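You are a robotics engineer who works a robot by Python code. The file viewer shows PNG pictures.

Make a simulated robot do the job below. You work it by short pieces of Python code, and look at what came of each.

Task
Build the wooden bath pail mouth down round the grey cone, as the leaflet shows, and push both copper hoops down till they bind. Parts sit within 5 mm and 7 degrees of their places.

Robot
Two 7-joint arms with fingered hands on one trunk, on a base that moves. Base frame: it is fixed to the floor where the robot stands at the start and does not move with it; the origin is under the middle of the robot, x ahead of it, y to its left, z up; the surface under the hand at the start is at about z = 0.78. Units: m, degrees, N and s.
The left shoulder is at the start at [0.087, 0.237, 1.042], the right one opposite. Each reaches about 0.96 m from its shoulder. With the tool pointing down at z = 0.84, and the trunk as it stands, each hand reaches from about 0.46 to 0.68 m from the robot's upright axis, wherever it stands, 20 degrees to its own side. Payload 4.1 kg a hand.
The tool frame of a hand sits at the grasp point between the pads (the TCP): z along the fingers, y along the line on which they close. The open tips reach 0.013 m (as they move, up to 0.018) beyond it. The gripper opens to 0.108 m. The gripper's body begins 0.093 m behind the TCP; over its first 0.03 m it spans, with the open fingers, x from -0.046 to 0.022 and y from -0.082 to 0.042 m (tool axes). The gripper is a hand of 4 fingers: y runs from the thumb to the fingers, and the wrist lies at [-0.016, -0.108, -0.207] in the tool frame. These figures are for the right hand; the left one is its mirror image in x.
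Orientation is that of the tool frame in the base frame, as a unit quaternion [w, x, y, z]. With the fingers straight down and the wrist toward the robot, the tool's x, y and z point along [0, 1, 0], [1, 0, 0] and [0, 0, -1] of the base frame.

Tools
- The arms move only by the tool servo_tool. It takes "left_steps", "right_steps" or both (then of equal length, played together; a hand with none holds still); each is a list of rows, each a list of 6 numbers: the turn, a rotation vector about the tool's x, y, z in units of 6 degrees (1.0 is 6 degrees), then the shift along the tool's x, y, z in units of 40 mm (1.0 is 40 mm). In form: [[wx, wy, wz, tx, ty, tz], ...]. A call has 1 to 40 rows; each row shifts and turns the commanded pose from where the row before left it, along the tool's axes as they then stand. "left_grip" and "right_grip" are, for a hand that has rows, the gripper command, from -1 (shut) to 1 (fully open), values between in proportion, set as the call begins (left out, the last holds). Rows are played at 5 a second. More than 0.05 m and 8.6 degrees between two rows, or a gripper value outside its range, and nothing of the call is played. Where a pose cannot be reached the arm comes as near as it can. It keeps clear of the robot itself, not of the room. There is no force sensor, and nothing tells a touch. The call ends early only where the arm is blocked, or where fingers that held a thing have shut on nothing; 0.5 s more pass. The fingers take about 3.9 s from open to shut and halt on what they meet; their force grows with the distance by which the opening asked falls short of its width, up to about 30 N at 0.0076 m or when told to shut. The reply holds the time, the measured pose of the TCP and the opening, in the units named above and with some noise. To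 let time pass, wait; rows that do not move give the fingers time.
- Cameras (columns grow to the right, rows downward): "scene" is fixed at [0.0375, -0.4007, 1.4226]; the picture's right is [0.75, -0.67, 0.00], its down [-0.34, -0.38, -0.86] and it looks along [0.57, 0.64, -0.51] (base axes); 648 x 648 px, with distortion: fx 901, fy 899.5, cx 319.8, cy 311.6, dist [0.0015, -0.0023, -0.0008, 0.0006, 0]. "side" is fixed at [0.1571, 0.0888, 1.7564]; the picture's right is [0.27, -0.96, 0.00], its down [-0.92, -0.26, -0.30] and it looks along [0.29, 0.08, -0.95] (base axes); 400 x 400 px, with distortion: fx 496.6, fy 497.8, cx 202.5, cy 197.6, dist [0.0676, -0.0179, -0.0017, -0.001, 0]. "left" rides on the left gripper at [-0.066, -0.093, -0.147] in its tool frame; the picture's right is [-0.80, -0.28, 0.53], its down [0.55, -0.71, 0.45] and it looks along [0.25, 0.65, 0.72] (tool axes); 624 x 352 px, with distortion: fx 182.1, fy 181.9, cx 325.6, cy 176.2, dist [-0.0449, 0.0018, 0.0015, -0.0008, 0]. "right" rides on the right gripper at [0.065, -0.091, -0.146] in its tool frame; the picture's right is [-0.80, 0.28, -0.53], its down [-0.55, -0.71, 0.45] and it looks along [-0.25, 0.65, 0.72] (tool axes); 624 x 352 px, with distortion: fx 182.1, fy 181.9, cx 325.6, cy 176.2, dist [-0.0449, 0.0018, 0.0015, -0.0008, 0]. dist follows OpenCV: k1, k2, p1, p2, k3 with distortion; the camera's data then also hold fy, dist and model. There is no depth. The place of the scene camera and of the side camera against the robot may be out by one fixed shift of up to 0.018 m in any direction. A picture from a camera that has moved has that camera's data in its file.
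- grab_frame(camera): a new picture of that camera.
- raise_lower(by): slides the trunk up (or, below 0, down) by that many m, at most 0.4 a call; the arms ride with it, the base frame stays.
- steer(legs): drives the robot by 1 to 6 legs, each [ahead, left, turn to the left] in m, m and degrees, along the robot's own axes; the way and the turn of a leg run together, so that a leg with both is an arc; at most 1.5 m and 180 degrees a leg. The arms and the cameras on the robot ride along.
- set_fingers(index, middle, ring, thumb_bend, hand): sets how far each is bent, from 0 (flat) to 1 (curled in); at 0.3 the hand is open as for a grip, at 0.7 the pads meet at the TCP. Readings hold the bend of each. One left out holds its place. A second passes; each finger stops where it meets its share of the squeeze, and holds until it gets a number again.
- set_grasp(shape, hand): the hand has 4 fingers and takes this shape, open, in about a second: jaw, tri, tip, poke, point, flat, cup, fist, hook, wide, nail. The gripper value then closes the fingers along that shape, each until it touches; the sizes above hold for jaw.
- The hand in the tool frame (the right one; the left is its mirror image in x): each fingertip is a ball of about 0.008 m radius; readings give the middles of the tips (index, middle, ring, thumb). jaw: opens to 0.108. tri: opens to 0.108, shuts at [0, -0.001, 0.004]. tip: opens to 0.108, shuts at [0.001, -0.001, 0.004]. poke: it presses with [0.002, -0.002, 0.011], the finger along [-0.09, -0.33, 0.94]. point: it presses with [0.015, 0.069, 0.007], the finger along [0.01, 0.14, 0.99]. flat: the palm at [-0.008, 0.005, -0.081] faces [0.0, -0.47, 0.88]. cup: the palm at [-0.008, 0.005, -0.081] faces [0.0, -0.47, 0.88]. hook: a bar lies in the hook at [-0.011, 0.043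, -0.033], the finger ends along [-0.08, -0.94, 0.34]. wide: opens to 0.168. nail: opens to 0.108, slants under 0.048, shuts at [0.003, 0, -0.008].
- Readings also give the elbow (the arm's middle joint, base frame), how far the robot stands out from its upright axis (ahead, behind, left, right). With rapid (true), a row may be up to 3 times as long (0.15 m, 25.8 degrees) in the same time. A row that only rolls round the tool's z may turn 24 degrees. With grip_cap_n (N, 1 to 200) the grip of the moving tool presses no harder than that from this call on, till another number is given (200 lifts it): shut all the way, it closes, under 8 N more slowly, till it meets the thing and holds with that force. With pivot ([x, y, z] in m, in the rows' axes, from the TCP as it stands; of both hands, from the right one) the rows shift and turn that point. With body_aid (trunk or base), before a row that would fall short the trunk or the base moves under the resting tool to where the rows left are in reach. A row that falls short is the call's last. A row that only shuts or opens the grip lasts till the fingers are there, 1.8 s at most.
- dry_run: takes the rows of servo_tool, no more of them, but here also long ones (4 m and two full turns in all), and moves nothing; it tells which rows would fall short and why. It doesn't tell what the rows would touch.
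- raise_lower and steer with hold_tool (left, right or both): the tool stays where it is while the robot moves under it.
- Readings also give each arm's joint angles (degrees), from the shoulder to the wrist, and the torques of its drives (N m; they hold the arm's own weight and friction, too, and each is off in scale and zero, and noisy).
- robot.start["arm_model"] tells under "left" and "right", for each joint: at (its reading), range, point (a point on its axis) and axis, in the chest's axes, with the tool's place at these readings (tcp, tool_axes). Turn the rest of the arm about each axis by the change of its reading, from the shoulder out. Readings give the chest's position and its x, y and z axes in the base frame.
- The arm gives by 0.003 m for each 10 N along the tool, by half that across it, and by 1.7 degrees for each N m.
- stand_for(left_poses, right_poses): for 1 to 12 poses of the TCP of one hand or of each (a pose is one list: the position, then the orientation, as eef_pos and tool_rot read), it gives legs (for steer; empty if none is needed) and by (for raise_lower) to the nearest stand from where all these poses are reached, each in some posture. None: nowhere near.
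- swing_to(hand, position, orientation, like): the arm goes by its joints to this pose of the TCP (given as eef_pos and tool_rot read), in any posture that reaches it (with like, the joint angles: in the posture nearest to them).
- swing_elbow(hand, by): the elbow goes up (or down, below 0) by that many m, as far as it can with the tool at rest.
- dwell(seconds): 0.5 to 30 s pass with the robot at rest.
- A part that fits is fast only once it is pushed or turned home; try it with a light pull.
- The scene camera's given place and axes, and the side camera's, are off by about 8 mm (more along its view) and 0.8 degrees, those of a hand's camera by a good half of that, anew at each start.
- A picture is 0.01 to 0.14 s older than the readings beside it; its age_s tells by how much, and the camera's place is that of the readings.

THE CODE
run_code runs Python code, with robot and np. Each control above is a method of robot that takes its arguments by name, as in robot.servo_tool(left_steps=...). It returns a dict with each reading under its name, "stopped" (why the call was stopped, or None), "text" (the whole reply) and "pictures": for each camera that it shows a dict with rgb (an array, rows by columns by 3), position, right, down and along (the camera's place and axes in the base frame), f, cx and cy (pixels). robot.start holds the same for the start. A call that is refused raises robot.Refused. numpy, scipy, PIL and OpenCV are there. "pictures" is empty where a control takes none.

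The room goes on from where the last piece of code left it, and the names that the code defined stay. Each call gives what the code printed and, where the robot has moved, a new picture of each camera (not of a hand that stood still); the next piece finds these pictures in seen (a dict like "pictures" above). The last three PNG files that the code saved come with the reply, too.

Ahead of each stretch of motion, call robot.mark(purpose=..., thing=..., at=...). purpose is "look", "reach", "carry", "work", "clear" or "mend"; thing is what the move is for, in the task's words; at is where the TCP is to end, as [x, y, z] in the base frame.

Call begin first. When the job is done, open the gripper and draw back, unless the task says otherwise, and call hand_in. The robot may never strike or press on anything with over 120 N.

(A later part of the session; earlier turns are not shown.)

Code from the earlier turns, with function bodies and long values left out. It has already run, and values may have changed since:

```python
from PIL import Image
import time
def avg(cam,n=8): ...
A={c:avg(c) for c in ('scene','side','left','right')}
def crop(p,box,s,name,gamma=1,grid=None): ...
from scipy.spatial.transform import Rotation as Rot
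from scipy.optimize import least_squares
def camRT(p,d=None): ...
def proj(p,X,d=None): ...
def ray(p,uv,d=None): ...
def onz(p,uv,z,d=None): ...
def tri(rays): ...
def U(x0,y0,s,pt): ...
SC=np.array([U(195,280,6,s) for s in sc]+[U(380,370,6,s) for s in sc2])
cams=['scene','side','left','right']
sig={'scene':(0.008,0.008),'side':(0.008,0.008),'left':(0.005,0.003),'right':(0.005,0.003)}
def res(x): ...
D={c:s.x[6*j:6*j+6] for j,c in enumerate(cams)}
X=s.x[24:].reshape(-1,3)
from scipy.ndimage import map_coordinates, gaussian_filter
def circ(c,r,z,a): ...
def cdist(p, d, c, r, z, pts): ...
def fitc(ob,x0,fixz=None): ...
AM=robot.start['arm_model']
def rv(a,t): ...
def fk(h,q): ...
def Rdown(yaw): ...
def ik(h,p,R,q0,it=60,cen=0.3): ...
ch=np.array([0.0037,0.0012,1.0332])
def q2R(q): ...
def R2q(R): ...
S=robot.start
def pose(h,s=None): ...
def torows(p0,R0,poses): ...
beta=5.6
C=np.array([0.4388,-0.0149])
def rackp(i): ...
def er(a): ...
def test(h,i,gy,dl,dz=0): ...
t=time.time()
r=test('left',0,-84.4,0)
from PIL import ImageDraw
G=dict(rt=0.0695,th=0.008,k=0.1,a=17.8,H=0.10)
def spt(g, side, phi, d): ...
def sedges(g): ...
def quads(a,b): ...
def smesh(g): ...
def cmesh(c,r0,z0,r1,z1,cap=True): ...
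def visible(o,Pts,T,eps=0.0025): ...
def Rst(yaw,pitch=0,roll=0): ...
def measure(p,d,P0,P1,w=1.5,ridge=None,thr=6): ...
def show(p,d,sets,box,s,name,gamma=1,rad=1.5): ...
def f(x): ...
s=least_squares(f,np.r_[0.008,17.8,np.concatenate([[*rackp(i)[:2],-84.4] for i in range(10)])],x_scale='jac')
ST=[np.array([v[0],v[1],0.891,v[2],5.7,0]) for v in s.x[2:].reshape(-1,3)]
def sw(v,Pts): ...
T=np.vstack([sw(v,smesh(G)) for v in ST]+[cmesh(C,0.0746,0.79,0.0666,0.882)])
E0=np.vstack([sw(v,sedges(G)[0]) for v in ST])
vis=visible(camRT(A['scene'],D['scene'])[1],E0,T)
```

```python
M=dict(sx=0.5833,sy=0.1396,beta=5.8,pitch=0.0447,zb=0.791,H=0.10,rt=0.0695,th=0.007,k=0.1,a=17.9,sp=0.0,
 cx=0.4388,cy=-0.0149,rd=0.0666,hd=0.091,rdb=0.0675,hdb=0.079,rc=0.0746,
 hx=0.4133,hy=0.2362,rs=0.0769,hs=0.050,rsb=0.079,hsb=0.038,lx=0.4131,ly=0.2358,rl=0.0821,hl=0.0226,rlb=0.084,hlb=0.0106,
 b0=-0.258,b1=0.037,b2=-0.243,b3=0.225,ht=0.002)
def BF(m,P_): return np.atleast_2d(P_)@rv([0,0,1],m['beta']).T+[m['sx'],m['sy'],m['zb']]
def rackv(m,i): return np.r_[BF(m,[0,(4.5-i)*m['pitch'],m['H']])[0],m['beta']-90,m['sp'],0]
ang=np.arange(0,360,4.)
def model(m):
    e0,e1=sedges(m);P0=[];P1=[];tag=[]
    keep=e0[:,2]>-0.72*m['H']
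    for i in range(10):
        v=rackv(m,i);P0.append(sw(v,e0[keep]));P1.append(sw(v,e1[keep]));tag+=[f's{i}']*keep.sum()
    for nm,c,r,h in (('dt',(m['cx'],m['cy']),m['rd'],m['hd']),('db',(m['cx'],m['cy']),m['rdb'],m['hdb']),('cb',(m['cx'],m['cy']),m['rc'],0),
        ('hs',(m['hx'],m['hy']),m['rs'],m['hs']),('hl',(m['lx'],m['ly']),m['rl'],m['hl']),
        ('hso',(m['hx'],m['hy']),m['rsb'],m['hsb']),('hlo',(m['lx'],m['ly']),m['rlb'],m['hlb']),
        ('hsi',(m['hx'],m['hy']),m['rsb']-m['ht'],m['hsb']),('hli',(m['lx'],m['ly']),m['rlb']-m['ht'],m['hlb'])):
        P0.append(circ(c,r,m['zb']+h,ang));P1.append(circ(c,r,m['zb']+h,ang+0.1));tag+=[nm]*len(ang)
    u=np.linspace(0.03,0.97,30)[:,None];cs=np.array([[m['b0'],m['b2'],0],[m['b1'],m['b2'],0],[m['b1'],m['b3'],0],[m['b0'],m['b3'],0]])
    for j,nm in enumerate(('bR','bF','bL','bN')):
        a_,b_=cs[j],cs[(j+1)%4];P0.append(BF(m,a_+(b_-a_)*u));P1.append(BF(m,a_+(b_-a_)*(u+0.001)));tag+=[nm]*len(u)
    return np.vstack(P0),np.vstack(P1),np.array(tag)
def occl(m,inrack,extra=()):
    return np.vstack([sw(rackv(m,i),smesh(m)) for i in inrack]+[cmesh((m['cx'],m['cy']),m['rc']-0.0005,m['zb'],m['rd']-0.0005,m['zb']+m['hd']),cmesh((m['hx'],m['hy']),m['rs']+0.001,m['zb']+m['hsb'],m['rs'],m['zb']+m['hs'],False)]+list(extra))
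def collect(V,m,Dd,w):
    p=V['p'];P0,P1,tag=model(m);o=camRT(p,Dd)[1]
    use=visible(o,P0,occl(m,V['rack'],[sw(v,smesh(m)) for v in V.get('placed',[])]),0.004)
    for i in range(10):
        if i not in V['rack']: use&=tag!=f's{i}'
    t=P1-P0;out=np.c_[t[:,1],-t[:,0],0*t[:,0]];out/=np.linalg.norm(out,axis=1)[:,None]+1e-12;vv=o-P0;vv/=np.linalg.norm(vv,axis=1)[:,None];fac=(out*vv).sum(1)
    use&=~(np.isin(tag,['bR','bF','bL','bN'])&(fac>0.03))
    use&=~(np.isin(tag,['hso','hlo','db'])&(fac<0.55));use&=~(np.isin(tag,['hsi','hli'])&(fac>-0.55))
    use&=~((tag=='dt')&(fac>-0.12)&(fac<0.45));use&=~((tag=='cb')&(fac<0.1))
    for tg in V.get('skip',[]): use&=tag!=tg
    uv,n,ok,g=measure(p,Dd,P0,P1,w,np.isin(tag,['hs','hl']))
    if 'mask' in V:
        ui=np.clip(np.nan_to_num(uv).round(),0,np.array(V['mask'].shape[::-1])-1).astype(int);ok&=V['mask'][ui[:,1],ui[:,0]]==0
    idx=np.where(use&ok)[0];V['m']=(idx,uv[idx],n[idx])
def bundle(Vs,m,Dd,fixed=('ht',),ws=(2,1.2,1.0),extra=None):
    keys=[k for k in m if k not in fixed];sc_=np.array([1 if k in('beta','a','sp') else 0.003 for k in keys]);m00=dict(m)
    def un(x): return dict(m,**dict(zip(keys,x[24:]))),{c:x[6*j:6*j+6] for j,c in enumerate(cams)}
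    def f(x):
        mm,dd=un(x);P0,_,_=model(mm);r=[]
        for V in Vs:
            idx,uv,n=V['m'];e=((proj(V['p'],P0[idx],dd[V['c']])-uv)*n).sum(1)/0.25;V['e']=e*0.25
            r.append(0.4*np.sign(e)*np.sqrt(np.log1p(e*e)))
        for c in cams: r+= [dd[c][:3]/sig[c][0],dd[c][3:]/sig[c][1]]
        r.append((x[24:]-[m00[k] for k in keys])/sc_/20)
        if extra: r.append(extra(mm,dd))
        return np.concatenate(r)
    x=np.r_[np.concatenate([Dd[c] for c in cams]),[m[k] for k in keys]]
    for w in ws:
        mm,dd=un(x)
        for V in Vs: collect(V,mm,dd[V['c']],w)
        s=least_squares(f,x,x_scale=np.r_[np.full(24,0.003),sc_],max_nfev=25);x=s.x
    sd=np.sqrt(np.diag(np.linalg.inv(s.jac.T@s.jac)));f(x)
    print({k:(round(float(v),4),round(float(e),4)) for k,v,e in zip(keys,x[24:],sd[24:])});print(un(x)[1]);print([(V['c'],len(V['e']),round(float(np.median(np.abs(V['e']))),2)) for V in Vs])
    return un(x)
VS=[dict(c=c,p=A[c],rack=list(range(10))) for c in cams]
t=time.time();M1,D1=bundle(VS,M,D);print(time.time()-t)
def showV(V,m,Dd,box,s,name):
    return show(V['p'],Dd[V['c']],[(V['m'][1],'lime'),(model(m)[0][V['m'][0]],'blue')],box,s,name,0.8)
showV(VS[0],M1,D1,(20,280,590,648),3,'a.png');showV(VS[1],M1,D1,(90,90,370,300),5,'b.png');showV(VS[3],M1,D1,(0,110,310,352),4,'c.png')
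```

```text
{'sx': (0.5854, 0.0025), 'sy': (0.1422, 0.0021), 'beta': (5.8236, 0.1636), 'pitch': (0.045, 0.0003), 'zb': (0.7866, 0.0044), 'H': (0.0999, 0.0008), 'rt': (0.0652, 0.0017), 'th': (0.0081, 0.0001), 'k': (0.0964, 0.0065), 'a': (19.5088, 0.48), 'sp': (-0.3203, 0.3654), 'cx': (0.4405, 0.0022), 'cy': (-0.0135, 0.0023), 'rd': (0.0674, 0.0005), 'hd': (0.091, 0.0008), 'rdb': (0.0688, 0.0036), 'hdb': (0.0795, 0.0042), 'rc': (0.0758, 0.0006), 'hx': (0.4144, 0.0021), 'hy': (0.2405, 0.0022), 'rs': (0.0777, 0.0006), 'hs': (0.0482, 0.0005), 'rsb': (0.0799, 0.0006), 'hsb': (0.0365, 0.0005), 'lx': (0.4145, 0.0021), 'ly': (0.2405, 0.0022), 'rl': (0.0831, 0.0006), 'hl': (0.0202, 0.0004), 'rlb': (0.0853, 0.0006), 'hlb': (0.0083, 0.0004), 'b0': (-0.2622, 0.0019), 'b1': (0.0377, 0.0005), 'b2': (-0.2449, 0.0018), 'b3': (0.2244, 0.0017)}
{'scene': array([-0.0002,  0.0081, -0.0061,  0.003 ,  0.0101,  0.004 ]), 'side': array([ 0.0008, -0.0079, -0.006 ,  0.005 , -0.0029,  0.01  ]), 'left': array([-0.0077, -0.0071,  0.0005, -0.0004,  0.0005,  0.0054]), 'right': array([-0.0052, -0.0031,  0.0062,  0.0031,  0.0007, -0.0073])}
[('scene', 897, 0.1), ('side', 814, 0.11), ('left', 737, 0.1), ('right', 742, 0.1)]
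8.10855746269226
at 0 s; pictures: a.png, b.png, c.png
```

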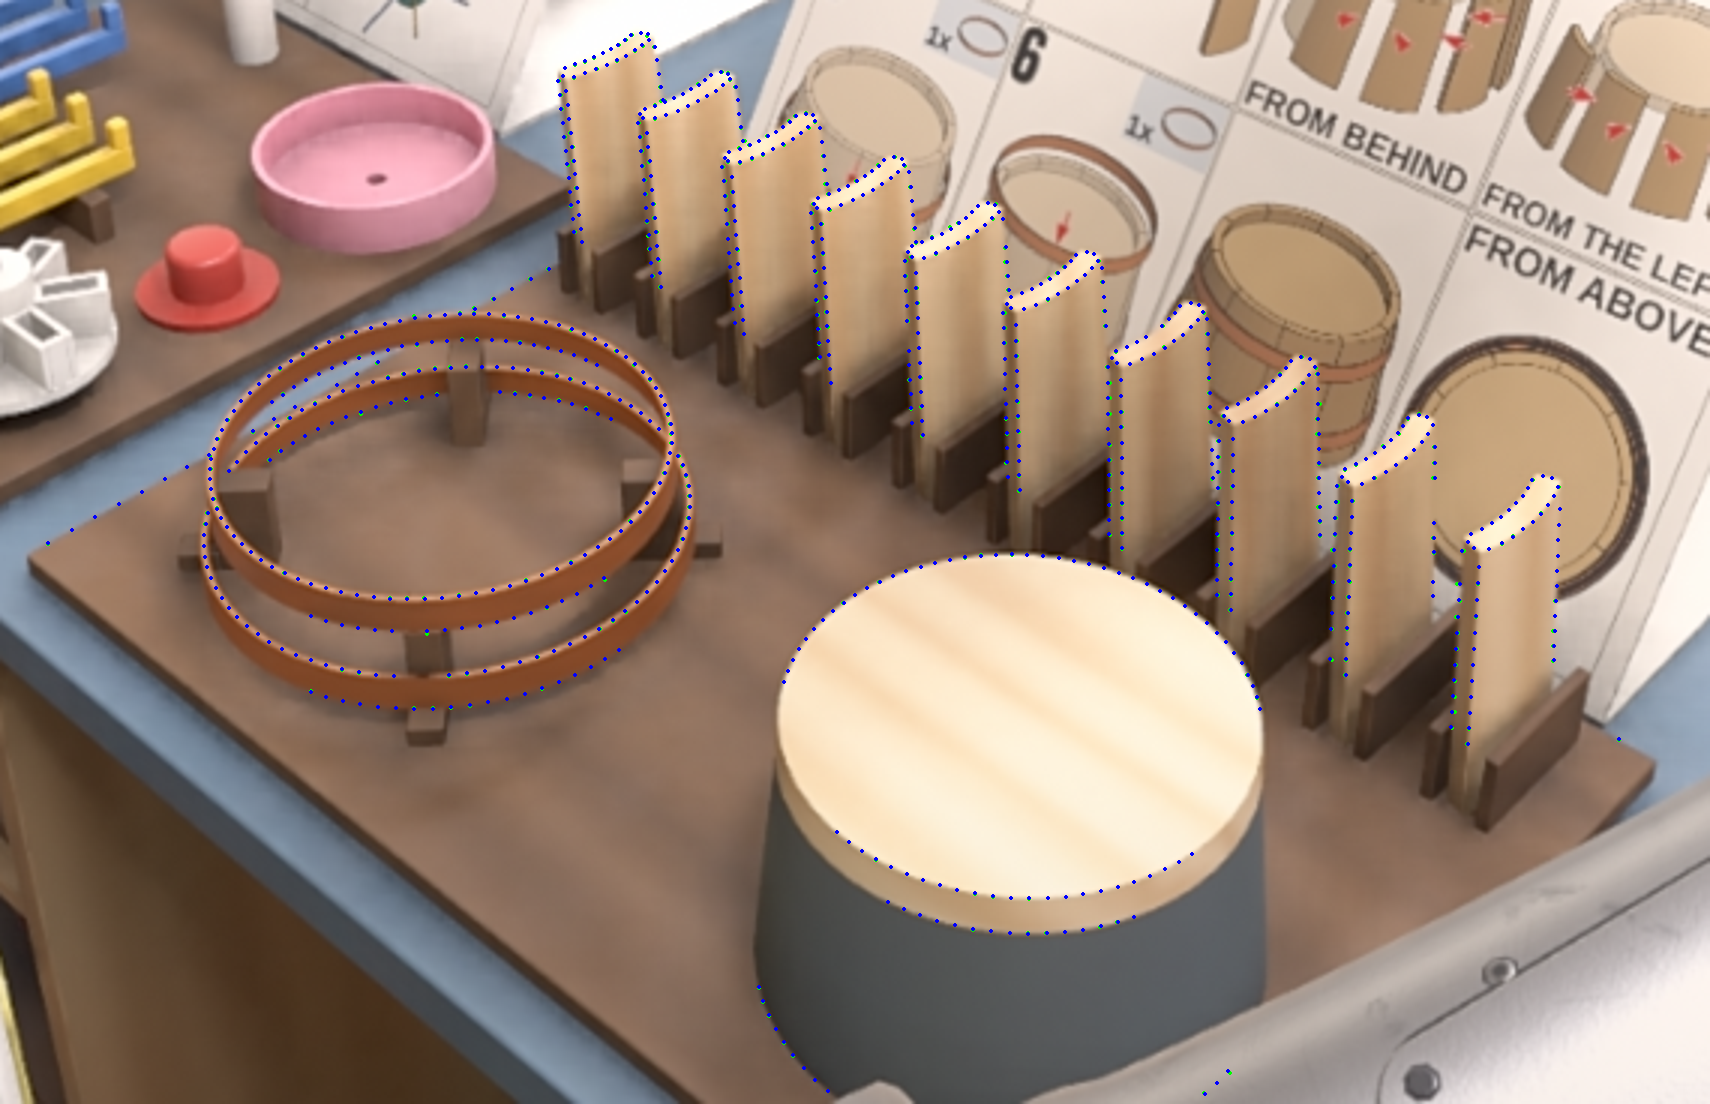

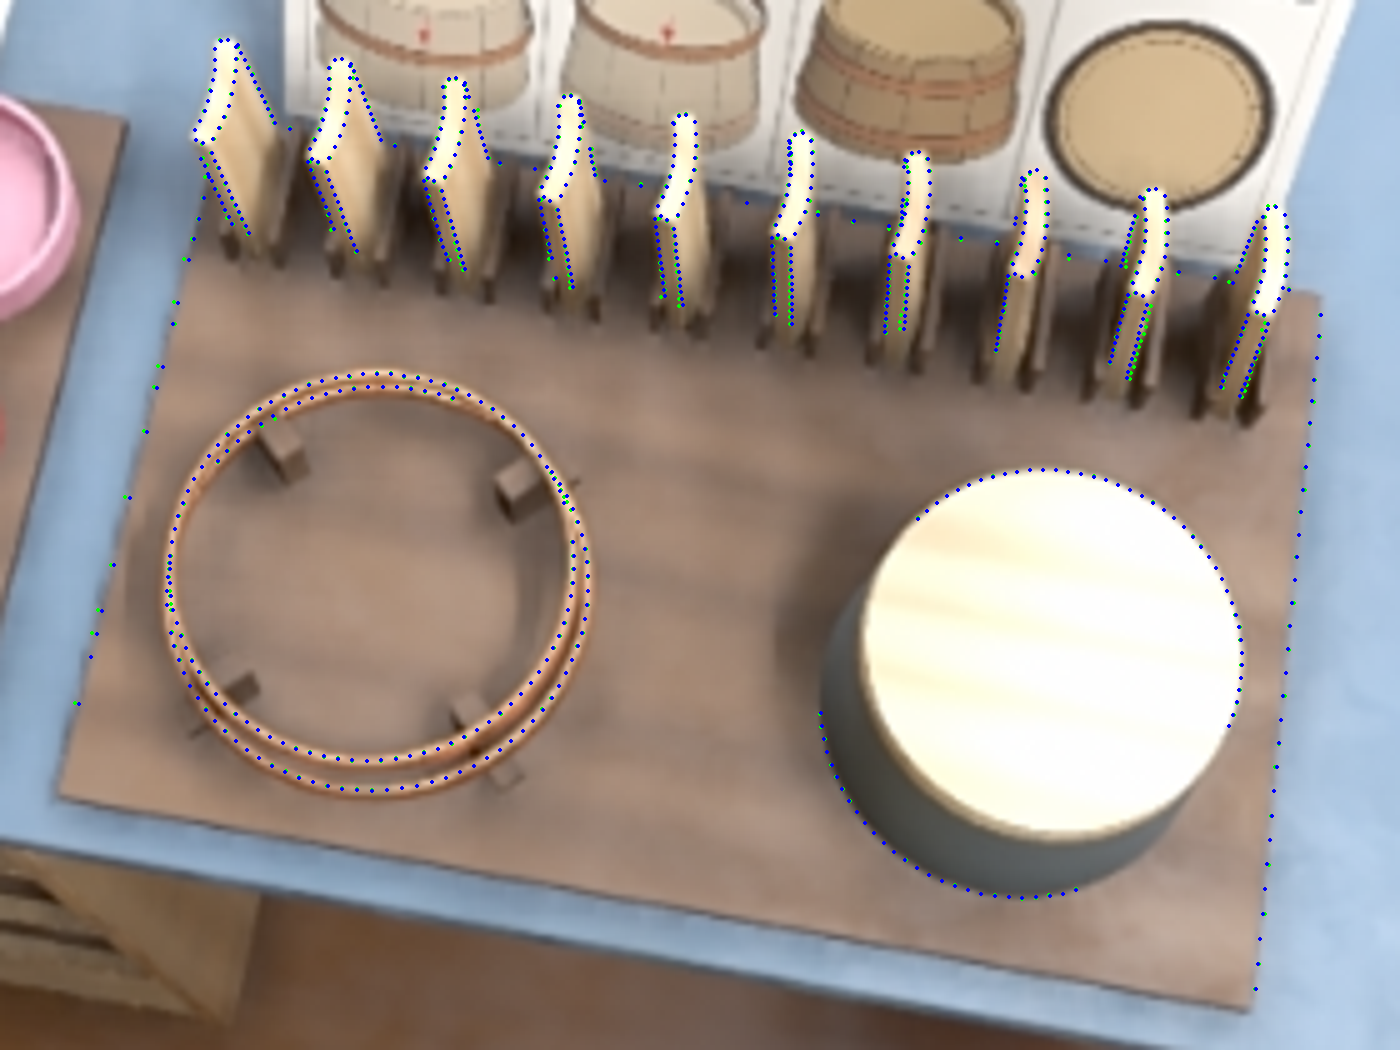

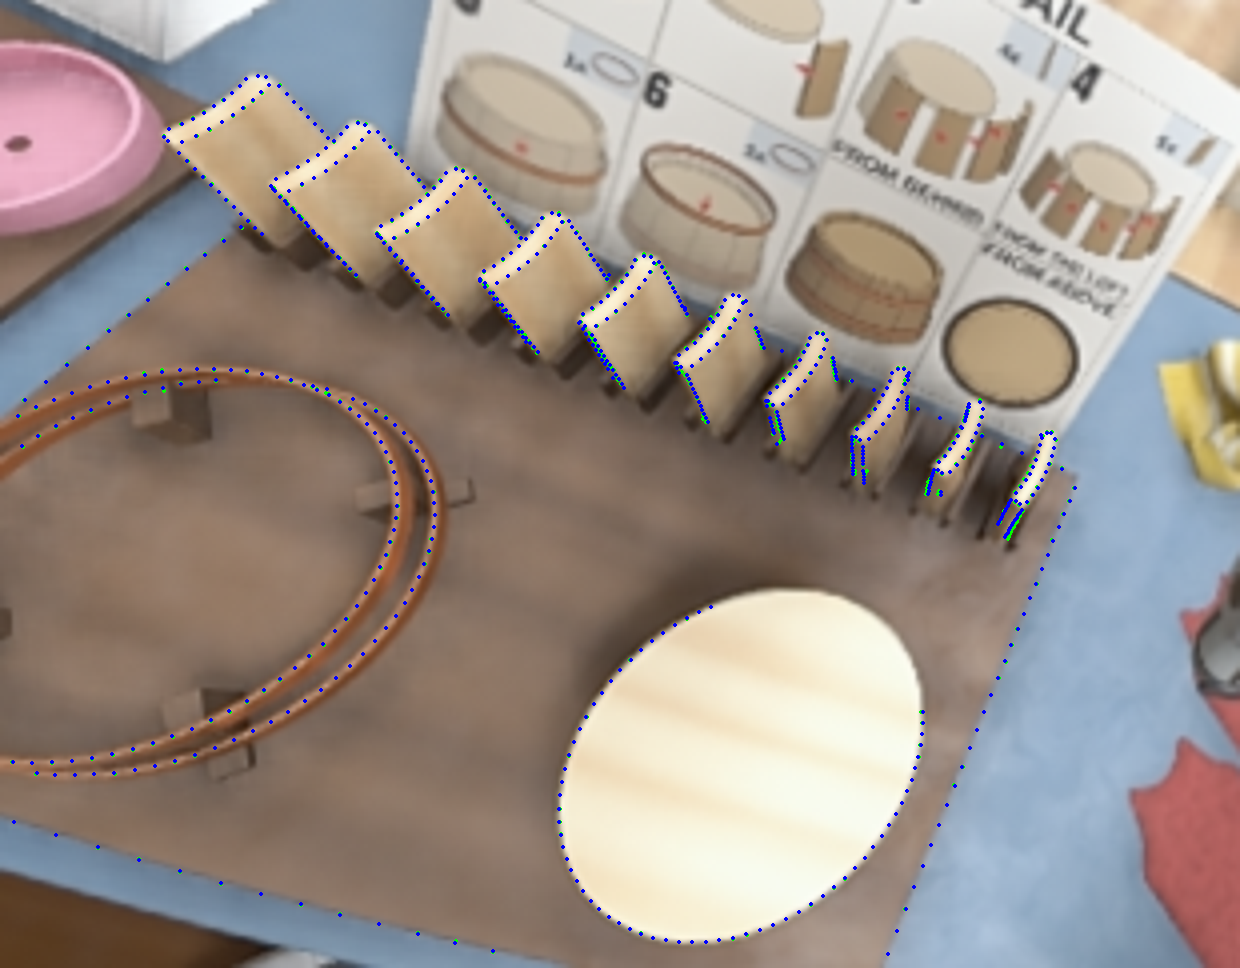

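```python
def tips(h,s=None):
    s=s or S;p,R=pose(h,s);return np.array(s[h+'_fingertips'])@R.T+p
def ballring(p,d,c,r=0.008,n=40):
    o=camRT(p,d)[1];v=c-o;v/=np.linalg.norm(v);a=np.cross(v,[0.01,0.02,1]);a/=np.linalg.norm(a);b=np.cross(v,a);t=np.linspace(0,2*np.pi,n,endpoint=False)[:,None]
    return c+r*(a*np.cos(t)+b*np.sin(t))
def showtips(p,d,tp,s=6,name=None,mg=25,more=(),gamma=0.6):
    uv=proj(p,tp,d);box=(*(uv.min(0)-mg),*(uv.max(0)+mg))
    return show(p,d,[(np.vstack([ballring(p,d,c) for c in tp]),'lime')]+list(more),box,s,name,gamma,1)
def tile(ims,name):
    W_=sum(i.width for i in ims);H_=max(i.height for i in ims);o=Image.new('RGB',(W_,H_));x=0
    for i in ims:o.paste(i,(x,0));x+=i.width
    o.save(name)
tile([showtips(A['scene'],D1['scene'],tips('right'),5),showtips(A['scene'],D1['scene'],tips('left'),5)],'a.png')
tile([showtips(A['right'],D1['right'],tips('right'),6,mg=35),showtips(A['left'],D1['left'],tips('left'),6,mg=35)],'b.png')
for i in (0,3,6,9):
  for gy,dl in ((95.8,-180),(95.8,-144),(95.8,-108),(95.8,-72),(-84.2,0),(-84.2,144),(-84.2,180)): print(i,gy,dl,test('left',i,gy,dl)['text'].split('\n')[0][:150])
```

```text
0 95.8 -180 left hand would fall short: row 4, 5 (row 4: joint 4, 6 at its end (1 is at the shoulder); short by 0.011 m and 6.0 degrees; another posture of the ar
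0 95.8 -144 left hand would fall short: row 4, 5, 6 (row 4: joint 3, 4 at its end (1 is at the shoulder); short by 0.021 m and 8.0 degrees; another posture of the
0 95.8 -108 left hand would fall short: row 5, 6 (row 5: joint 1, 3, 4 at its end (1 is at the shoulder); short by 0.184 m and 50.0 degrees; another posture of th
0 95.8 -72 every row is in reach
0 -84.2 0 every row is in reach
0 -84.2 144 every row is in reach
0 -84.2 180 left hand would fall short: row 4, 5 (row 4: joint 4, 6 at its end (1 is at the shoulder); short by 0.006 m and 3.0 degrees; another posture of the ar
3 95.8 -180 every row is in reach
3 95.8 -144 left hand would fall short: row 5, 6 (row 5: joint 1, 3, 4 at its end (1 is at the shoulder); short by 0.112 m and 64.0 degrees; another posture of th
3 95.8 -108 left hand would fall short: row 5, 6 (row 5: joint 4 at its end (1 is at the shoulder); short by 0.101 m and 37.0 degrees; another posture of the arm 
3 95.8 -72 every row is in reach
3 -84.2 0 every row is in reach
3 -84.2 144 every row is in reach
3 -84.2 180 every row is in reach
6 95.8 -180 left hand would fall short: row 1, 2, 3, 4 (row 1: the arm would meet the other arm; short by 0.021 m and 5.0 degrees; another posture of the arm reac
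6 95.8 -144 left hand would fall short: row 1, 2, 3, 4, 5, 6 (row 1: the arm would meet the other arm; short by 0.021 m and 5.0 degrees; another posture of the ar
6 95.8 -108 left hand would fall short: row 1, 2, 3, 4, 5, 6 (row 1: the arm would meet the other arm; short by 0.021 m and 5.0 degrees; another posture of the ar
6 95.8 -72 left hand would fall short: row 1, 2, 3, 4, 5, 6 (row 1: the arm would meet the other arm; short by 0.021 m and 5.0 degrees; another posture of the ar
6 -84.2 0 every row is in reach
6 -84.2 144 every row is in reach
6 -84.2 180 every row is in reach
9 95.8 -180 left hand would fall short: row 1, 2, 3, 4, 5 (row 1: the arm would meet the other arm; short by 0.147 m and 28.0 degrees; another posture of the arm 
9 95.8 -144 left hand would fall short: row 1, 2, 3, 4, 5, 6 (row 1: the arm would meet the other arm; short by 0.147 m and 28.0 degrees; another posture of the a
9 95.8 -108 left hand would fall short: row 1, 2, 3, 4, 5, 6 (row 1: the arm would meet the other arm; short by 0.147 m and 28.0 degrees; another posture of the a
9 95.8 -72 left hand would fall short: row 1, 2, 3, 4, 5, 6 (row 1: the arm would meet the other arm; short by 0.147 m and 28.0 degrees; another posture of the a
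9 -84.2 0 every row is in reach
9 -84.2 144 every row is in reach
9 -84.2 180 every row is in reach
at 0 s; pictures: scene, side, a.png, b.png
```

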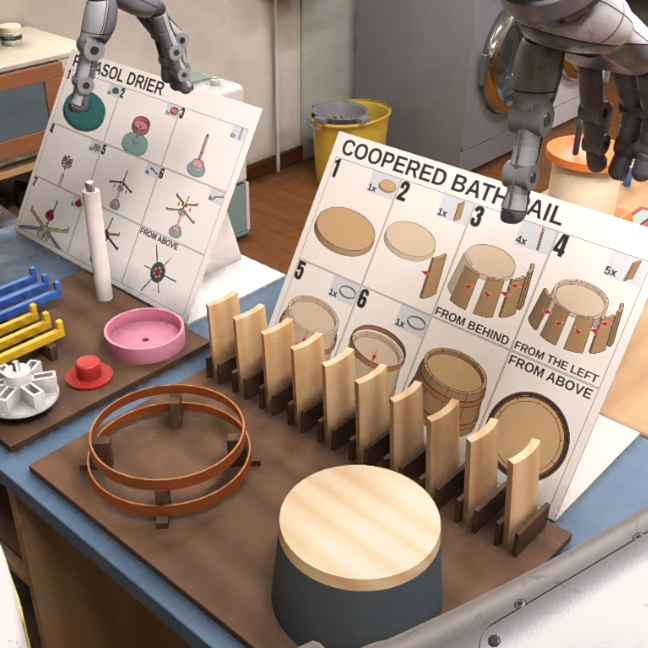

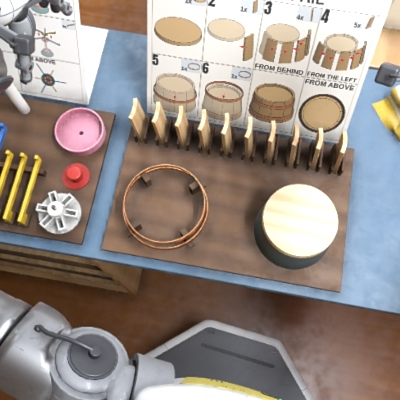

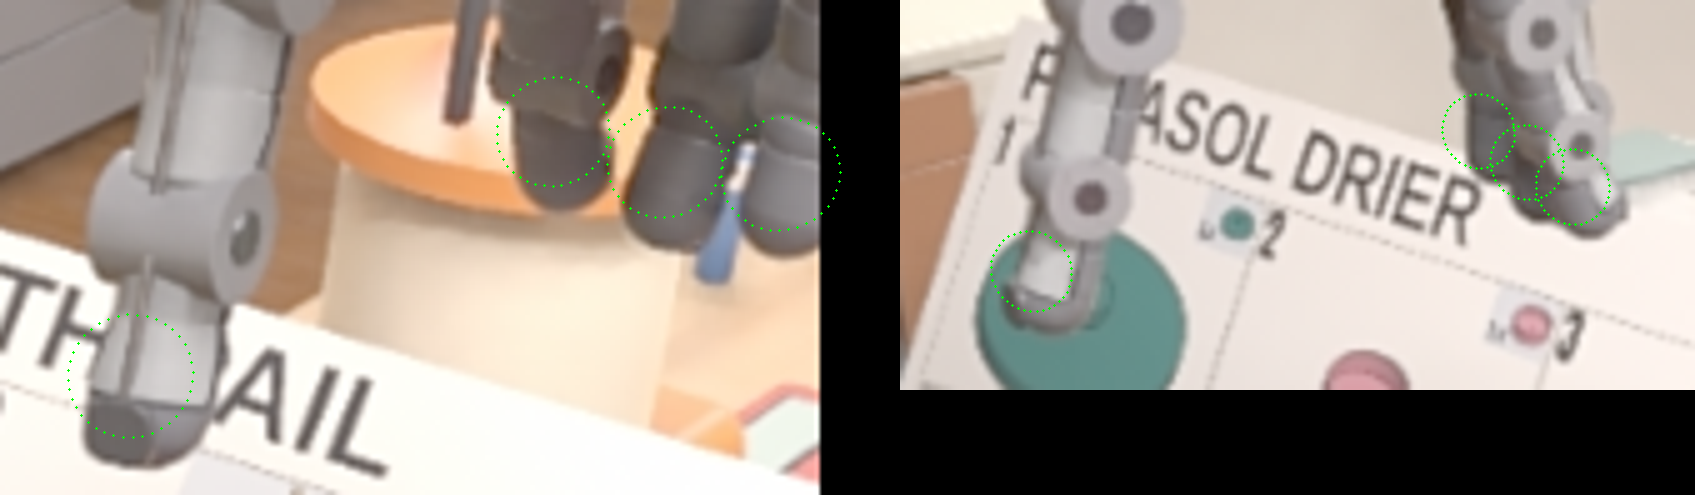

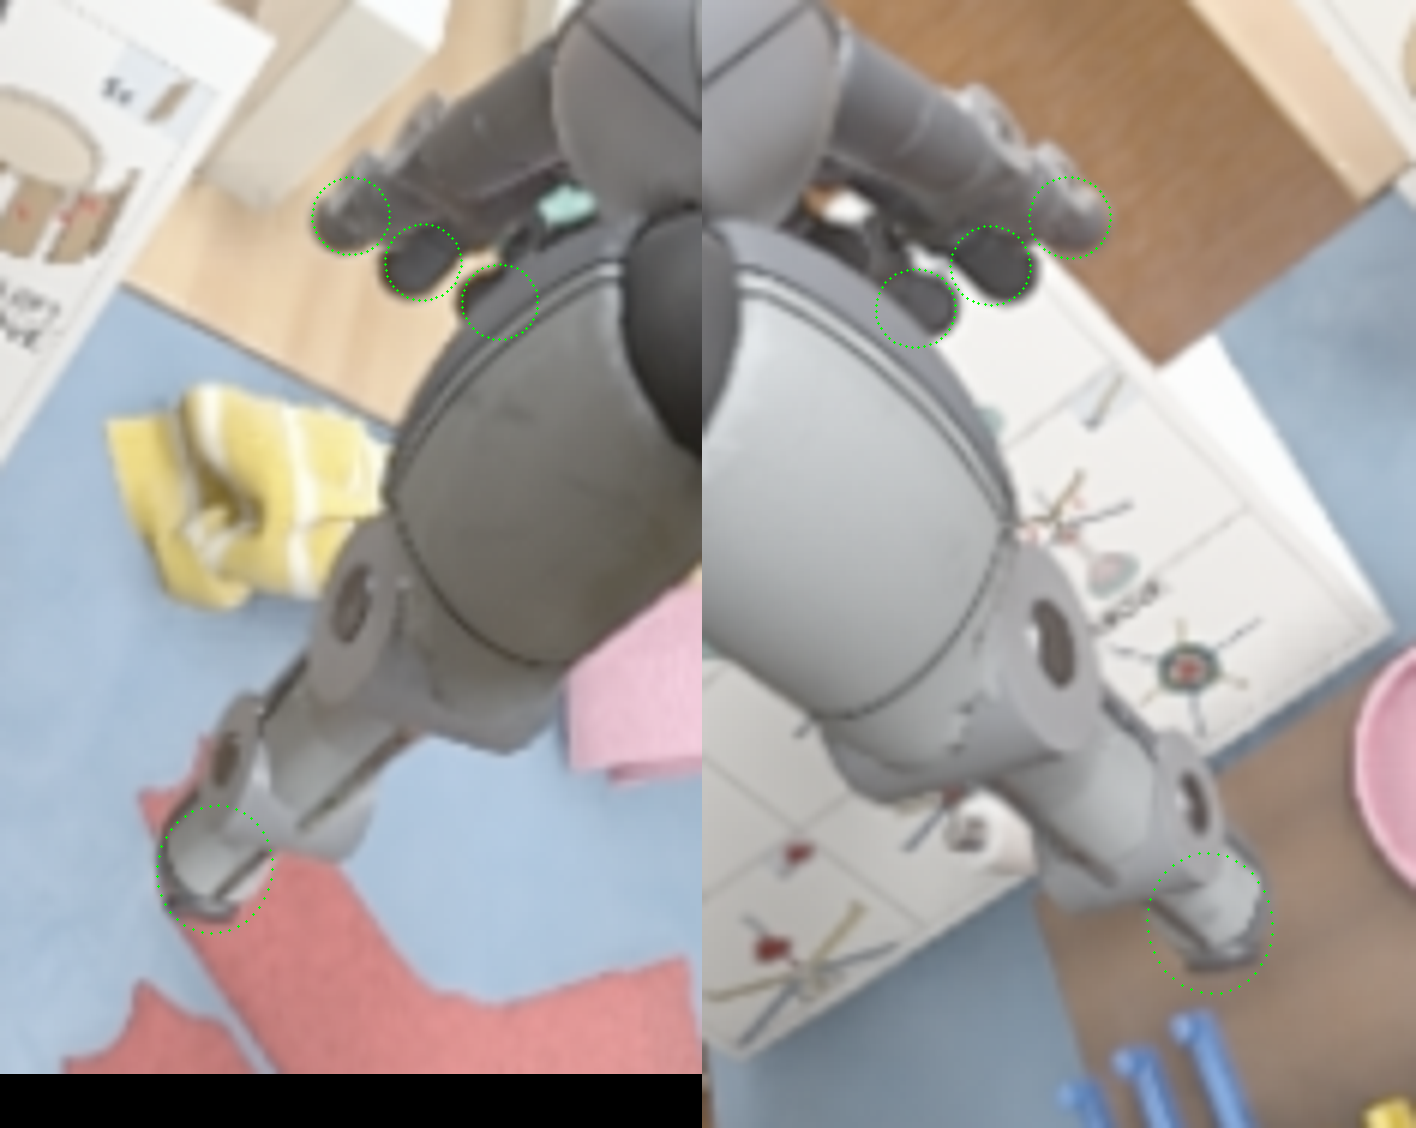

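```python
TO=[]  # fingertip observations: cam, picture, world point, pixel, sigma px
def addtip(c,p,Dd,pt,off,s,sg): TO.append((c,p,pt,proj(p,pt,Dd)[0]+np.array(off)/s,sg))
tr,tl=tips('right'),tips('left')
for j,o in ((3,(15,28)),(0,(7,27)),(1,(7,32)),(2,(5,30))): addtip('scene',A['scene'],D1['scene'],tr[j],o,5,2.0)
for j,o in ((3,(19,21)),(0,(16,13)),(1,(15,20))): addtip('scene',A['scene'],D1['scene'],tl[j],o,5,1.5)
for j,o in ((0,(-2,-1)),(1,(-4,-1)),(3,(-2,-4))): addtip('right',A['right'],D1['right'],tr[j],o,6,1.2)
for j,o in ((0,(0,-3)),(1,(4,0)),(3,(0,-15))): addtip('left',A['left'],D1['left'],tl[j],o,6,1.2)
def tipres(mm,dd): return np.concatenate([(proj(p,pt,dd[c])[0]-uv)/sg for c,p,pt,uv,sg in TO])
M2,D2=bundle(VS,M1,D1,ws=(1.0,),extra=tipres)
from scipy.ndimage import uniform_filter1d
CMD={h:pose(h) for h in ('left','right')}
def plan(p0,R0,wps,n=None,sm=1.6):
    # wps: (p,R,metres per row[,degrees per row]); blended, eased path as poses per row
    ps=[np.array(p0,float)];qs=[Rot.from_matrix(R0).as_quat()];K=20
    for w in wps:
        p,R,v=np.array(w[0],float),w[1],w[2];wm=w[3] if len(w)>3 else 8.0
        r=Rot.from_matrix(R0.T@R).as_rotvec();T_=max(np.linalg.norm(p-p0)/v,np.degrees(np.linalg.norm(r))/wm,0.05);N=int(np.ceil(T_*K))
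        u=np.arange(1,N+1)[:,None]/N;ps+=list(p0+(p-p0)*u)
        for q in (Rot.from_matrix(R0)*Rot.from_rotvec(r*u)).as_quat(): qs.append(q*np.sign(q@qs[-1]))
        p0,R0=p,R
    k=int(sm*K)//2*2+1;Z=np.pad(np.c_[ps,qs],((k//2,k//2),(0,0)),mode='edge');Z=uniform_filter1d(Z,k,axis=0,mode='nearest')
    n=n or int(np.ceil((len(Z)-1)/K));tt=np.arange(1,n+1)/n*(len(Z)-1)
    Z=np.stack([np.interp(tt,np.arange(len(Z)),Z[:,j]) for j in range(7)],1)
    return [(z[:3],Rot.from_quat(z[3:]).as_matrix()) for z in Z]
def report(h):
    p,R=pose(h);print(h,'t',S['clock'],'stop',S['stopped'],'p',p,'err mm',((p-CMD[h][0])*1000).round(1),'deg',np.degrees(Rot.from_matrix(R@CMD[h][1].T).as_rotvec()).round(2),'w',S[h+'_width'],'\n  q',S[h+'_joint angles'],'tips',S[h+'_fingertips'],'chest',S['chest position'])
def play(paths,dry=True,**kw):
    global S
    a={h+'_steps':torows(*CMD[h],ps) for h,ps in paths.items()}
    if dry:
        d=robot.dry_run(**a)['text']
        if 'every row is in reach' not in d: print(d);raise RuntimeError('not in reach')
    S=robot.servo_tool(**a,**kw)
    for h,ps in paths.items(): CMD[h]=ps[-1];report(h)
    if S['stopped']: print(S['text']);raise RuntimeError('stopped')
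def go(h,wps,sm=1.6,**kw): play({h:plan(*CMD[h],wps,sm=sm)},**kw)
def gv(w): return float(w/0.054-1)
v=rackv(M2,9);print(v)
Rg=Rdown(v[3]);pre=v[:3]+[0,0,0.035]
pl=plan(*CMD['left'],[(pre+[-0.01,0.05,0.05],Rg,0.04),(pre,Rg,0.025)])
pr=plan(*CMD['right'],[([0.46,-0.38,1.02],Rdown(25),0.04)]);pr+=[pr[-1]]*(len(pl)-len(pr))
print(len(pl),robot.dry_run(left_steps=torows(*CMD['left'],pl),right_steps=torows(*CMD['right'],pr))['text'])
# whole programme with the right arm parked
for i,dl in zip(range(9,-1,-1),(0,36,72,108,144,180,-144,-108,-72,-36)):
    p=rackv(M2,i)[:3];gy=-84.2;c=np.r_[C,0.897]+0.07*er(gy+dl);up=np.array([0,0,0.115])
    ps=[CMD['left'],(p+up,Rdown(gy)),(p,Rdown(gy)),(p+up,Rdown(gy)),((p+c)/2+up,Rdown(gy+dl/2)),(c+up,Rdown(gy+dl)),(c,Rdown(gy+dl))]
    print(i,dl,robot.dry_run(left_steps=torows(*CMD['left'],ps),right_steps=torows(*CMD['right'],[pr[-1]]*len(ps)))['text'].split('\n')[0][:200])
```

```text
{'sx': (0.5828, 0.0007), 'sy': (0.1426, 0.0005), 'beta': (5.9597, 0.0999), 'pitch': (0.0449, 0.0001), 'zb': (0.7921, 0.0012), 'H': (0.0995, 0.0005), 'rt': (0.0651, 0.0016), 'th': (0.0081, 0.0001), 'k': (0.0972, 0.0065), 'a': (19.4741, 0.4795), 'sp': (-0.299, 0.3664), 'cx': (0.4388, 0.0008), 'cy': (-0.0129, 0.0005), 'rd': (0.0671, 0.0002), 'hd': (0.0906, 0.0005), 'rdb': (0.0682, 0.0035), 'hdb': (0.0786, 0.0041), 'rc': (0.0755, 0.0002), 'hx': (0.4123, 0.0007), 'hy': (0.24, 0.0006), 'rs': (0.0774, 0.0002), 'hs': (0.0479, 0.0004), 'rsb': (0.0796, 0.0002), 'hsb': (0.0362, 0.0004), 'lx': (0.4123, 0.0007), 'ly': (0.24, 0.0007), 'rl': (0.0828, 0.0002), 'hl': (0.02, 0.0004), 'rlb': (0.0849, 0.0002), 'hlb': (0.0082, 0.0004), 'b0': (-0.2611, 0.0006), 'b1': (0.0375, 0.0004), 'b2': (-0.2439, 0.0006), 'b3': (0.2235, 0.0005)}
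{'scene': array([-0.0002,  0.0062, -0.0075,  0.0028,  0.0067,  0.0036]), 'side': array([ 0.0006, -0.0088, -0.0082,  0.0053, -0.0028,  0.008 ]), 'left': array([-0.0091, -0.0073, -0.0013, -0.001 ,  0.0002,  0.0013]), 'right': array([-0.0038, -0.0046,  0.0049,  0.004 ,  0.0003, -0.0108])}
[('scene', 895, 0.1), ('side', 812, 0.11), ('left', 737, 0.1), ('right', 740, 0.11)]
[  0.6037  -0.0583   0.8916 -84.0403  -0.299    0.    ]
17 every row is in reach
left fingertips at the last pose, as now bent (base frame): [[0.6, -0.12, 0.921], [0.619, -0.119, 0.921], [0.637, -0.117, 0.925], [0.603, 0.003, 0.924]]
right fingertips at the last pose, as now bent (base frame): [[0.51, -0.347, 1.015], [0.519, -0.364, 1.015], [0.527, -0.38, 1.019], [0.407, -0.413, 1.017]]
9 0 every row is in reach
8 36 every row is in reach
7 72 every row is in reach
6 108 every row is in reach
5 144 every row is in reach
4 180 every row is in reach
3 -144 every row is in reach
2 -108 every row is in reach
1 -72 every row is in reach
0 -36 every row is in reach
at 0 s; pictures: scene, side
```

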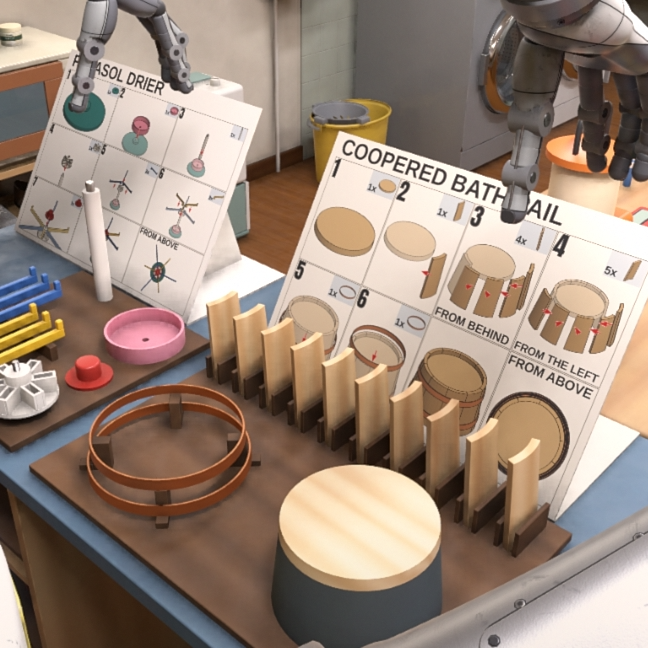

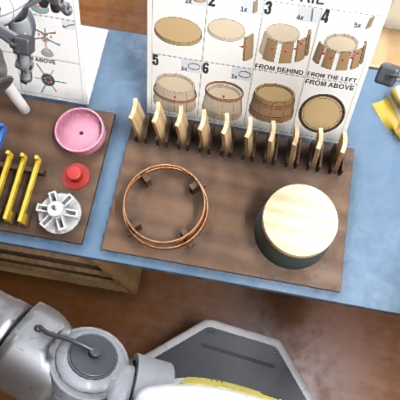

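```python
F0=np.array([[0,1,0],[1,0,0],[0,0,-1.]])
def Rtool(yaw,tilt): return Rst(yaw,-tilt)@F0
Rg=Rtool(v[3],7)
robot.mark(purpose='reach',thing='first stave',at=[float(a) for a in v[:3]])
S=robot.set_grasp(shape='tri',hand='left');report('left')
pl=plan(*CMD['left'],[(pre+[-0.01,0.05,0.05],Rg,0.04),(pre,Rg,0.025)])
pr=plan(*CMD['right'],[([0.46,-0.38,1.02],Rdown(25),0.04)]);pr+=[pr[-1]]*(len(pl)-len(pr))
play({'left':pl,'right':pr},left_grip=gv(0.028))
print(S['text'])
```

```text
left t 0.9 stop None p [0.5189 0.4297 1.1238] err mm [ 0.  -0.5 -0.1] deg [0. 0. 0.] w 0.1052 
  q [52.6, 91.3, -5.9, 118.9, 92.3, -97.9, 43.4] tips [[-0.0098, 0.0615, 0.0042], [0.0104, 0.0625, 0.0032], [0.0279, -0.0082, -0.0582], [0.0067, -0.0612, 0.0016]] chest [0.0036, 0.0012, 1.0332]
left t 6.0 stop None p [ 0.6025 -0.058   0.925 ] err mm [-1.2  0.3 -1.6] deg [ 0.35 -0.08  0.02] w 0.0287 
  q [68.1, 30.6, -38.0, 105.3, 84.1, -78.2, -5.2] tips [[-0.0087, 0.022, 0.0037], [0.0098, 0.0209, 0.0039], [0.0267, -0.0078, -0.0596], [0.001, -0.0215, 0.003]] chest [0.0024, -0.003, 1.0332]
right t 6.0 stop None p [ 0.4579 -0.3797  1.0174] err mm [-2.1  0.3 -2.6] deg [ 0.25 -0.03 -0.25] w 0.1082 
  q [28.5, 76.1, 18.5, 112.2, -88.3, 99.7, -172.2] tips [[0.0088, 0.0616, 0.0038], [-0.0098, 0.062, 0.0032], [-0.0281, 0.0619, -0.0004], [-0.0073, -0.0605, 0.0026]] chest [0.0024, -0.003, 1.0332]
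clock: 6.0
left_eef_pos: [0.6025, -0.058, 0.925]
left_tool_rot: [0.058, 0.997, 0.052, 0.004]
left_width: 0.0287
left_shape: tri
left_bend: [0.6, 0.6, 0.95, 0.59]
left_fingertips: [[-0.0087, 0.022, 0.0037], [0.0098, 0.0209, 0.0039], [0.0267, -0.0078, -0.0596], [0.001, -0.0215, 0.003]]
left_joint angles: [68.1, 30.6, -38.0, 105.3, 84.1, -78.2, -5.2]
left_joint torques: [22.9, 4.87, 8.3, 4.28, -0.79, 0.85, 0.05]
left_elbow: [0.4489, 0.3363, 0.9567]
right_eef_pos: [0.4579, -0.3797, 1.0174]
right_tool_rot: [-0.001, 0.539, 0.842, 0.002]
right_width: 0.1082
right_shape: jaw
right_bend: [0.3, 0.3, 0.3, 0.3]
right_fingertips: [[0.0088, 0.0616, 0.0038], [-0.0098, 0.062, 0.0032], [-0.0281, 0.0619, -0.0004], [-0.0073, -0.0605, 0.0026]]
right_joint angles: [28.5, 76.1, 18.5, 112.2, -88.3, 99.7, -172.2]
right_joint torques: [11.3, 15.33, 6.65, -1.06, 0.44, -0.83, 0.41]
right_elbow: [0.1963, -0.6011, 0.9899]
left joints allow a turn about the tool's z of: [160.0, -200.0]
right joints allow a turn about the tool's z of: [350.0, 0.0]
trunk travel left (down, up): [-0.541, 0.399]
robot x, y, heading: [-0.0001, 0.0019, -0.2]
stands out: [0.653, 0.289, 0.41, 0.681]
chest position: [0.0024, -0.003, 1.0332]
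chest axes: [[1.0, 0.0, -0.0038], [0.0, 1.0, 0.0016], [0.0038, -0.0016, 1.0]]
at 6 s; pictures: scene, right, left, side
```

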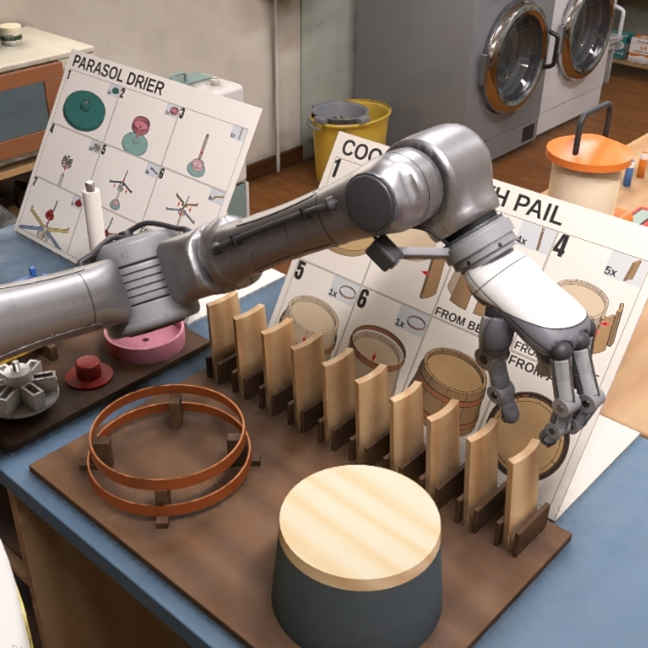

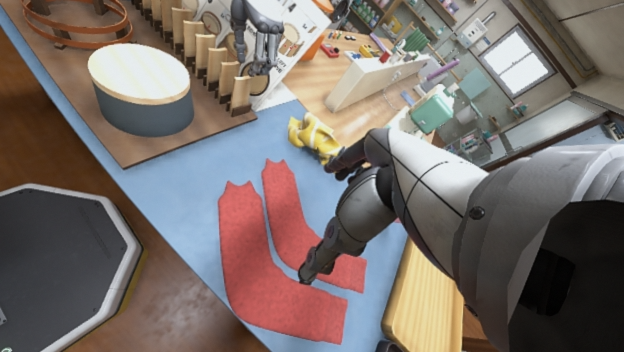

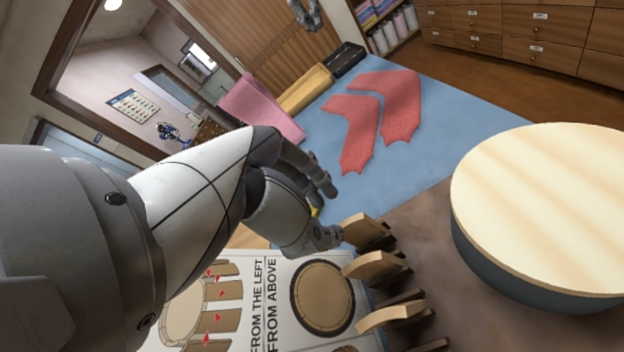

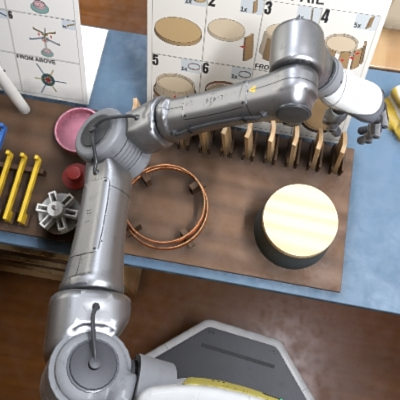

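```python
B={c:avg(c,5) for c in cams};S1=S
tl=tips('left')
tile([showtips(B['scene'],D2['scene'],tl[[0,1,3]],6),showtips(B['left'],D2['left'],tl[[0,1,3]],6),showtips(B['right'],D2['right'],tl[[0,1,3]],6)],'a.png')
P0,_,tag=model(M2)
tile([show(B['left'],D2['left'],[(P0[visible(B['left']['position'],P0,occl(M2,range(10)),0.004)],'blue')],(324,100,624,352),3.5,None),show(B['right'],D2['right'],[(P0[visible(B['right']['position'],P0,occl(M2,range(10)),0.004)],'blue')],(10,0,270,180),3,None)],'b.png')
def chest(s): return np.array(s['chest position']),np.array(s['chest axes']).T
def simq(h,q,path,s,Wt=np.ones(7),sub=4):
    c,Rc=chest(s);q=np.array(q,float);out=[];rg=np.array(AM[h]['range'])
    for p,R in path:
        p=Rc.T@(p-c);R=Rc.T@R
        for k in range(sub,-1,-1):
            x,Rq,ps,ax=fk(h,q);e=np.r_[p-x,Rot.from_matrix(R@Rq.T).as_rotvec()]/max(k,1);J=np.r_[np.cross(ax,x-ps).T,ax.T]
            w=Wt.copy()
            for _ in range(3):
                dq=np.degrees(w*(np.linalg.pinv(J*w,1e-3)@e));bad=((q+dq<rg[:,0])&(dq<0))|((q+dq>rg[:,1])&(dq>0))
                if not bad.any():break
                w[bad]=0
            q=q+dq
        out.append((q.copy(),Rc@fk(h,q)[2][3]+c))
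    return out
print(simq('left',robot.start['left_joint angles'],pl,S)[-1],S['left_joint angles'],S['left_elbow'])
print(simq('right',robot.start['right_joint angles'],pr,S)[-1],S['right_joint angles'],S['right_elbow'])
for h in('left','right'):
    for s_,pp in ((robot.start,A),(S,B)):
        p,R=pose(h,s_);Rc,tc=camRT(pp[h]);print(h,R.T@(tc-p),Rot.from_matrix(R.T@Rc).as_rotvec())
        c,Rch=chest(s_);x,Rq,_,_=fk(h,s_[h+'_joint angles']);print('  fk-meas',Rch@x+c-p)
print([robot.grab_frame(camera='left')['pictures']['left']['position'] for i in range(4)])
```

```text
(array([ 67.8878,  30.4728, -37.5772, 104.2582,  84.5001, -78.1437,  -6.2255]), array([0.4476, 0.3324, 0.9544])) [68.1, 30.6, -38.0, 105.3, 84.1, -78.2, -5.2] [0.4489, 0.3363, 0.9567]
(array([  31.4567,   74.3505,   17.0933,  111.7239,  -89.8202,  101.7402, -171.9971]), array([ 0.2101, -0.6004,  0.9835])) [28.5, 76.1, 18.5, 112.2, -88.3, 99.7, -172.2] [0.1963, -0.6011, 0.9899]
left [-0.0662 -0.091  -0.1459] [-0.5999 -0.8397 -2.4657]
  fk-meas [-0.0036 -0.0008  0.0008]
left [-0.0636 -0.0921 -0.1481] [-0.5989 -0.8423 -2.4657]
  fk-meas [-0.0037 -0.002   0.0026]
right [ 0.064  -0.0902 -0.1448] [-0.5975  0.8412  2.4665]
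  fk-meas [-0.0041 -0.0014  0.0006]
right [ 0.0635 -0.0903 -0.1456] [-0.5946  0.8397  2.4665]
  fk-meas [-0.0038 -0.0037  0.0011]
[array([0.5277, 0.0434, 1.0613]), array([0.5277, 0.0434, 1.0613]), array([0.5277, 0.0434, 1.0613]), array([0.5277, 0.0434, 1.0613])]
at 6 s; pictures: a.png, b.png
```

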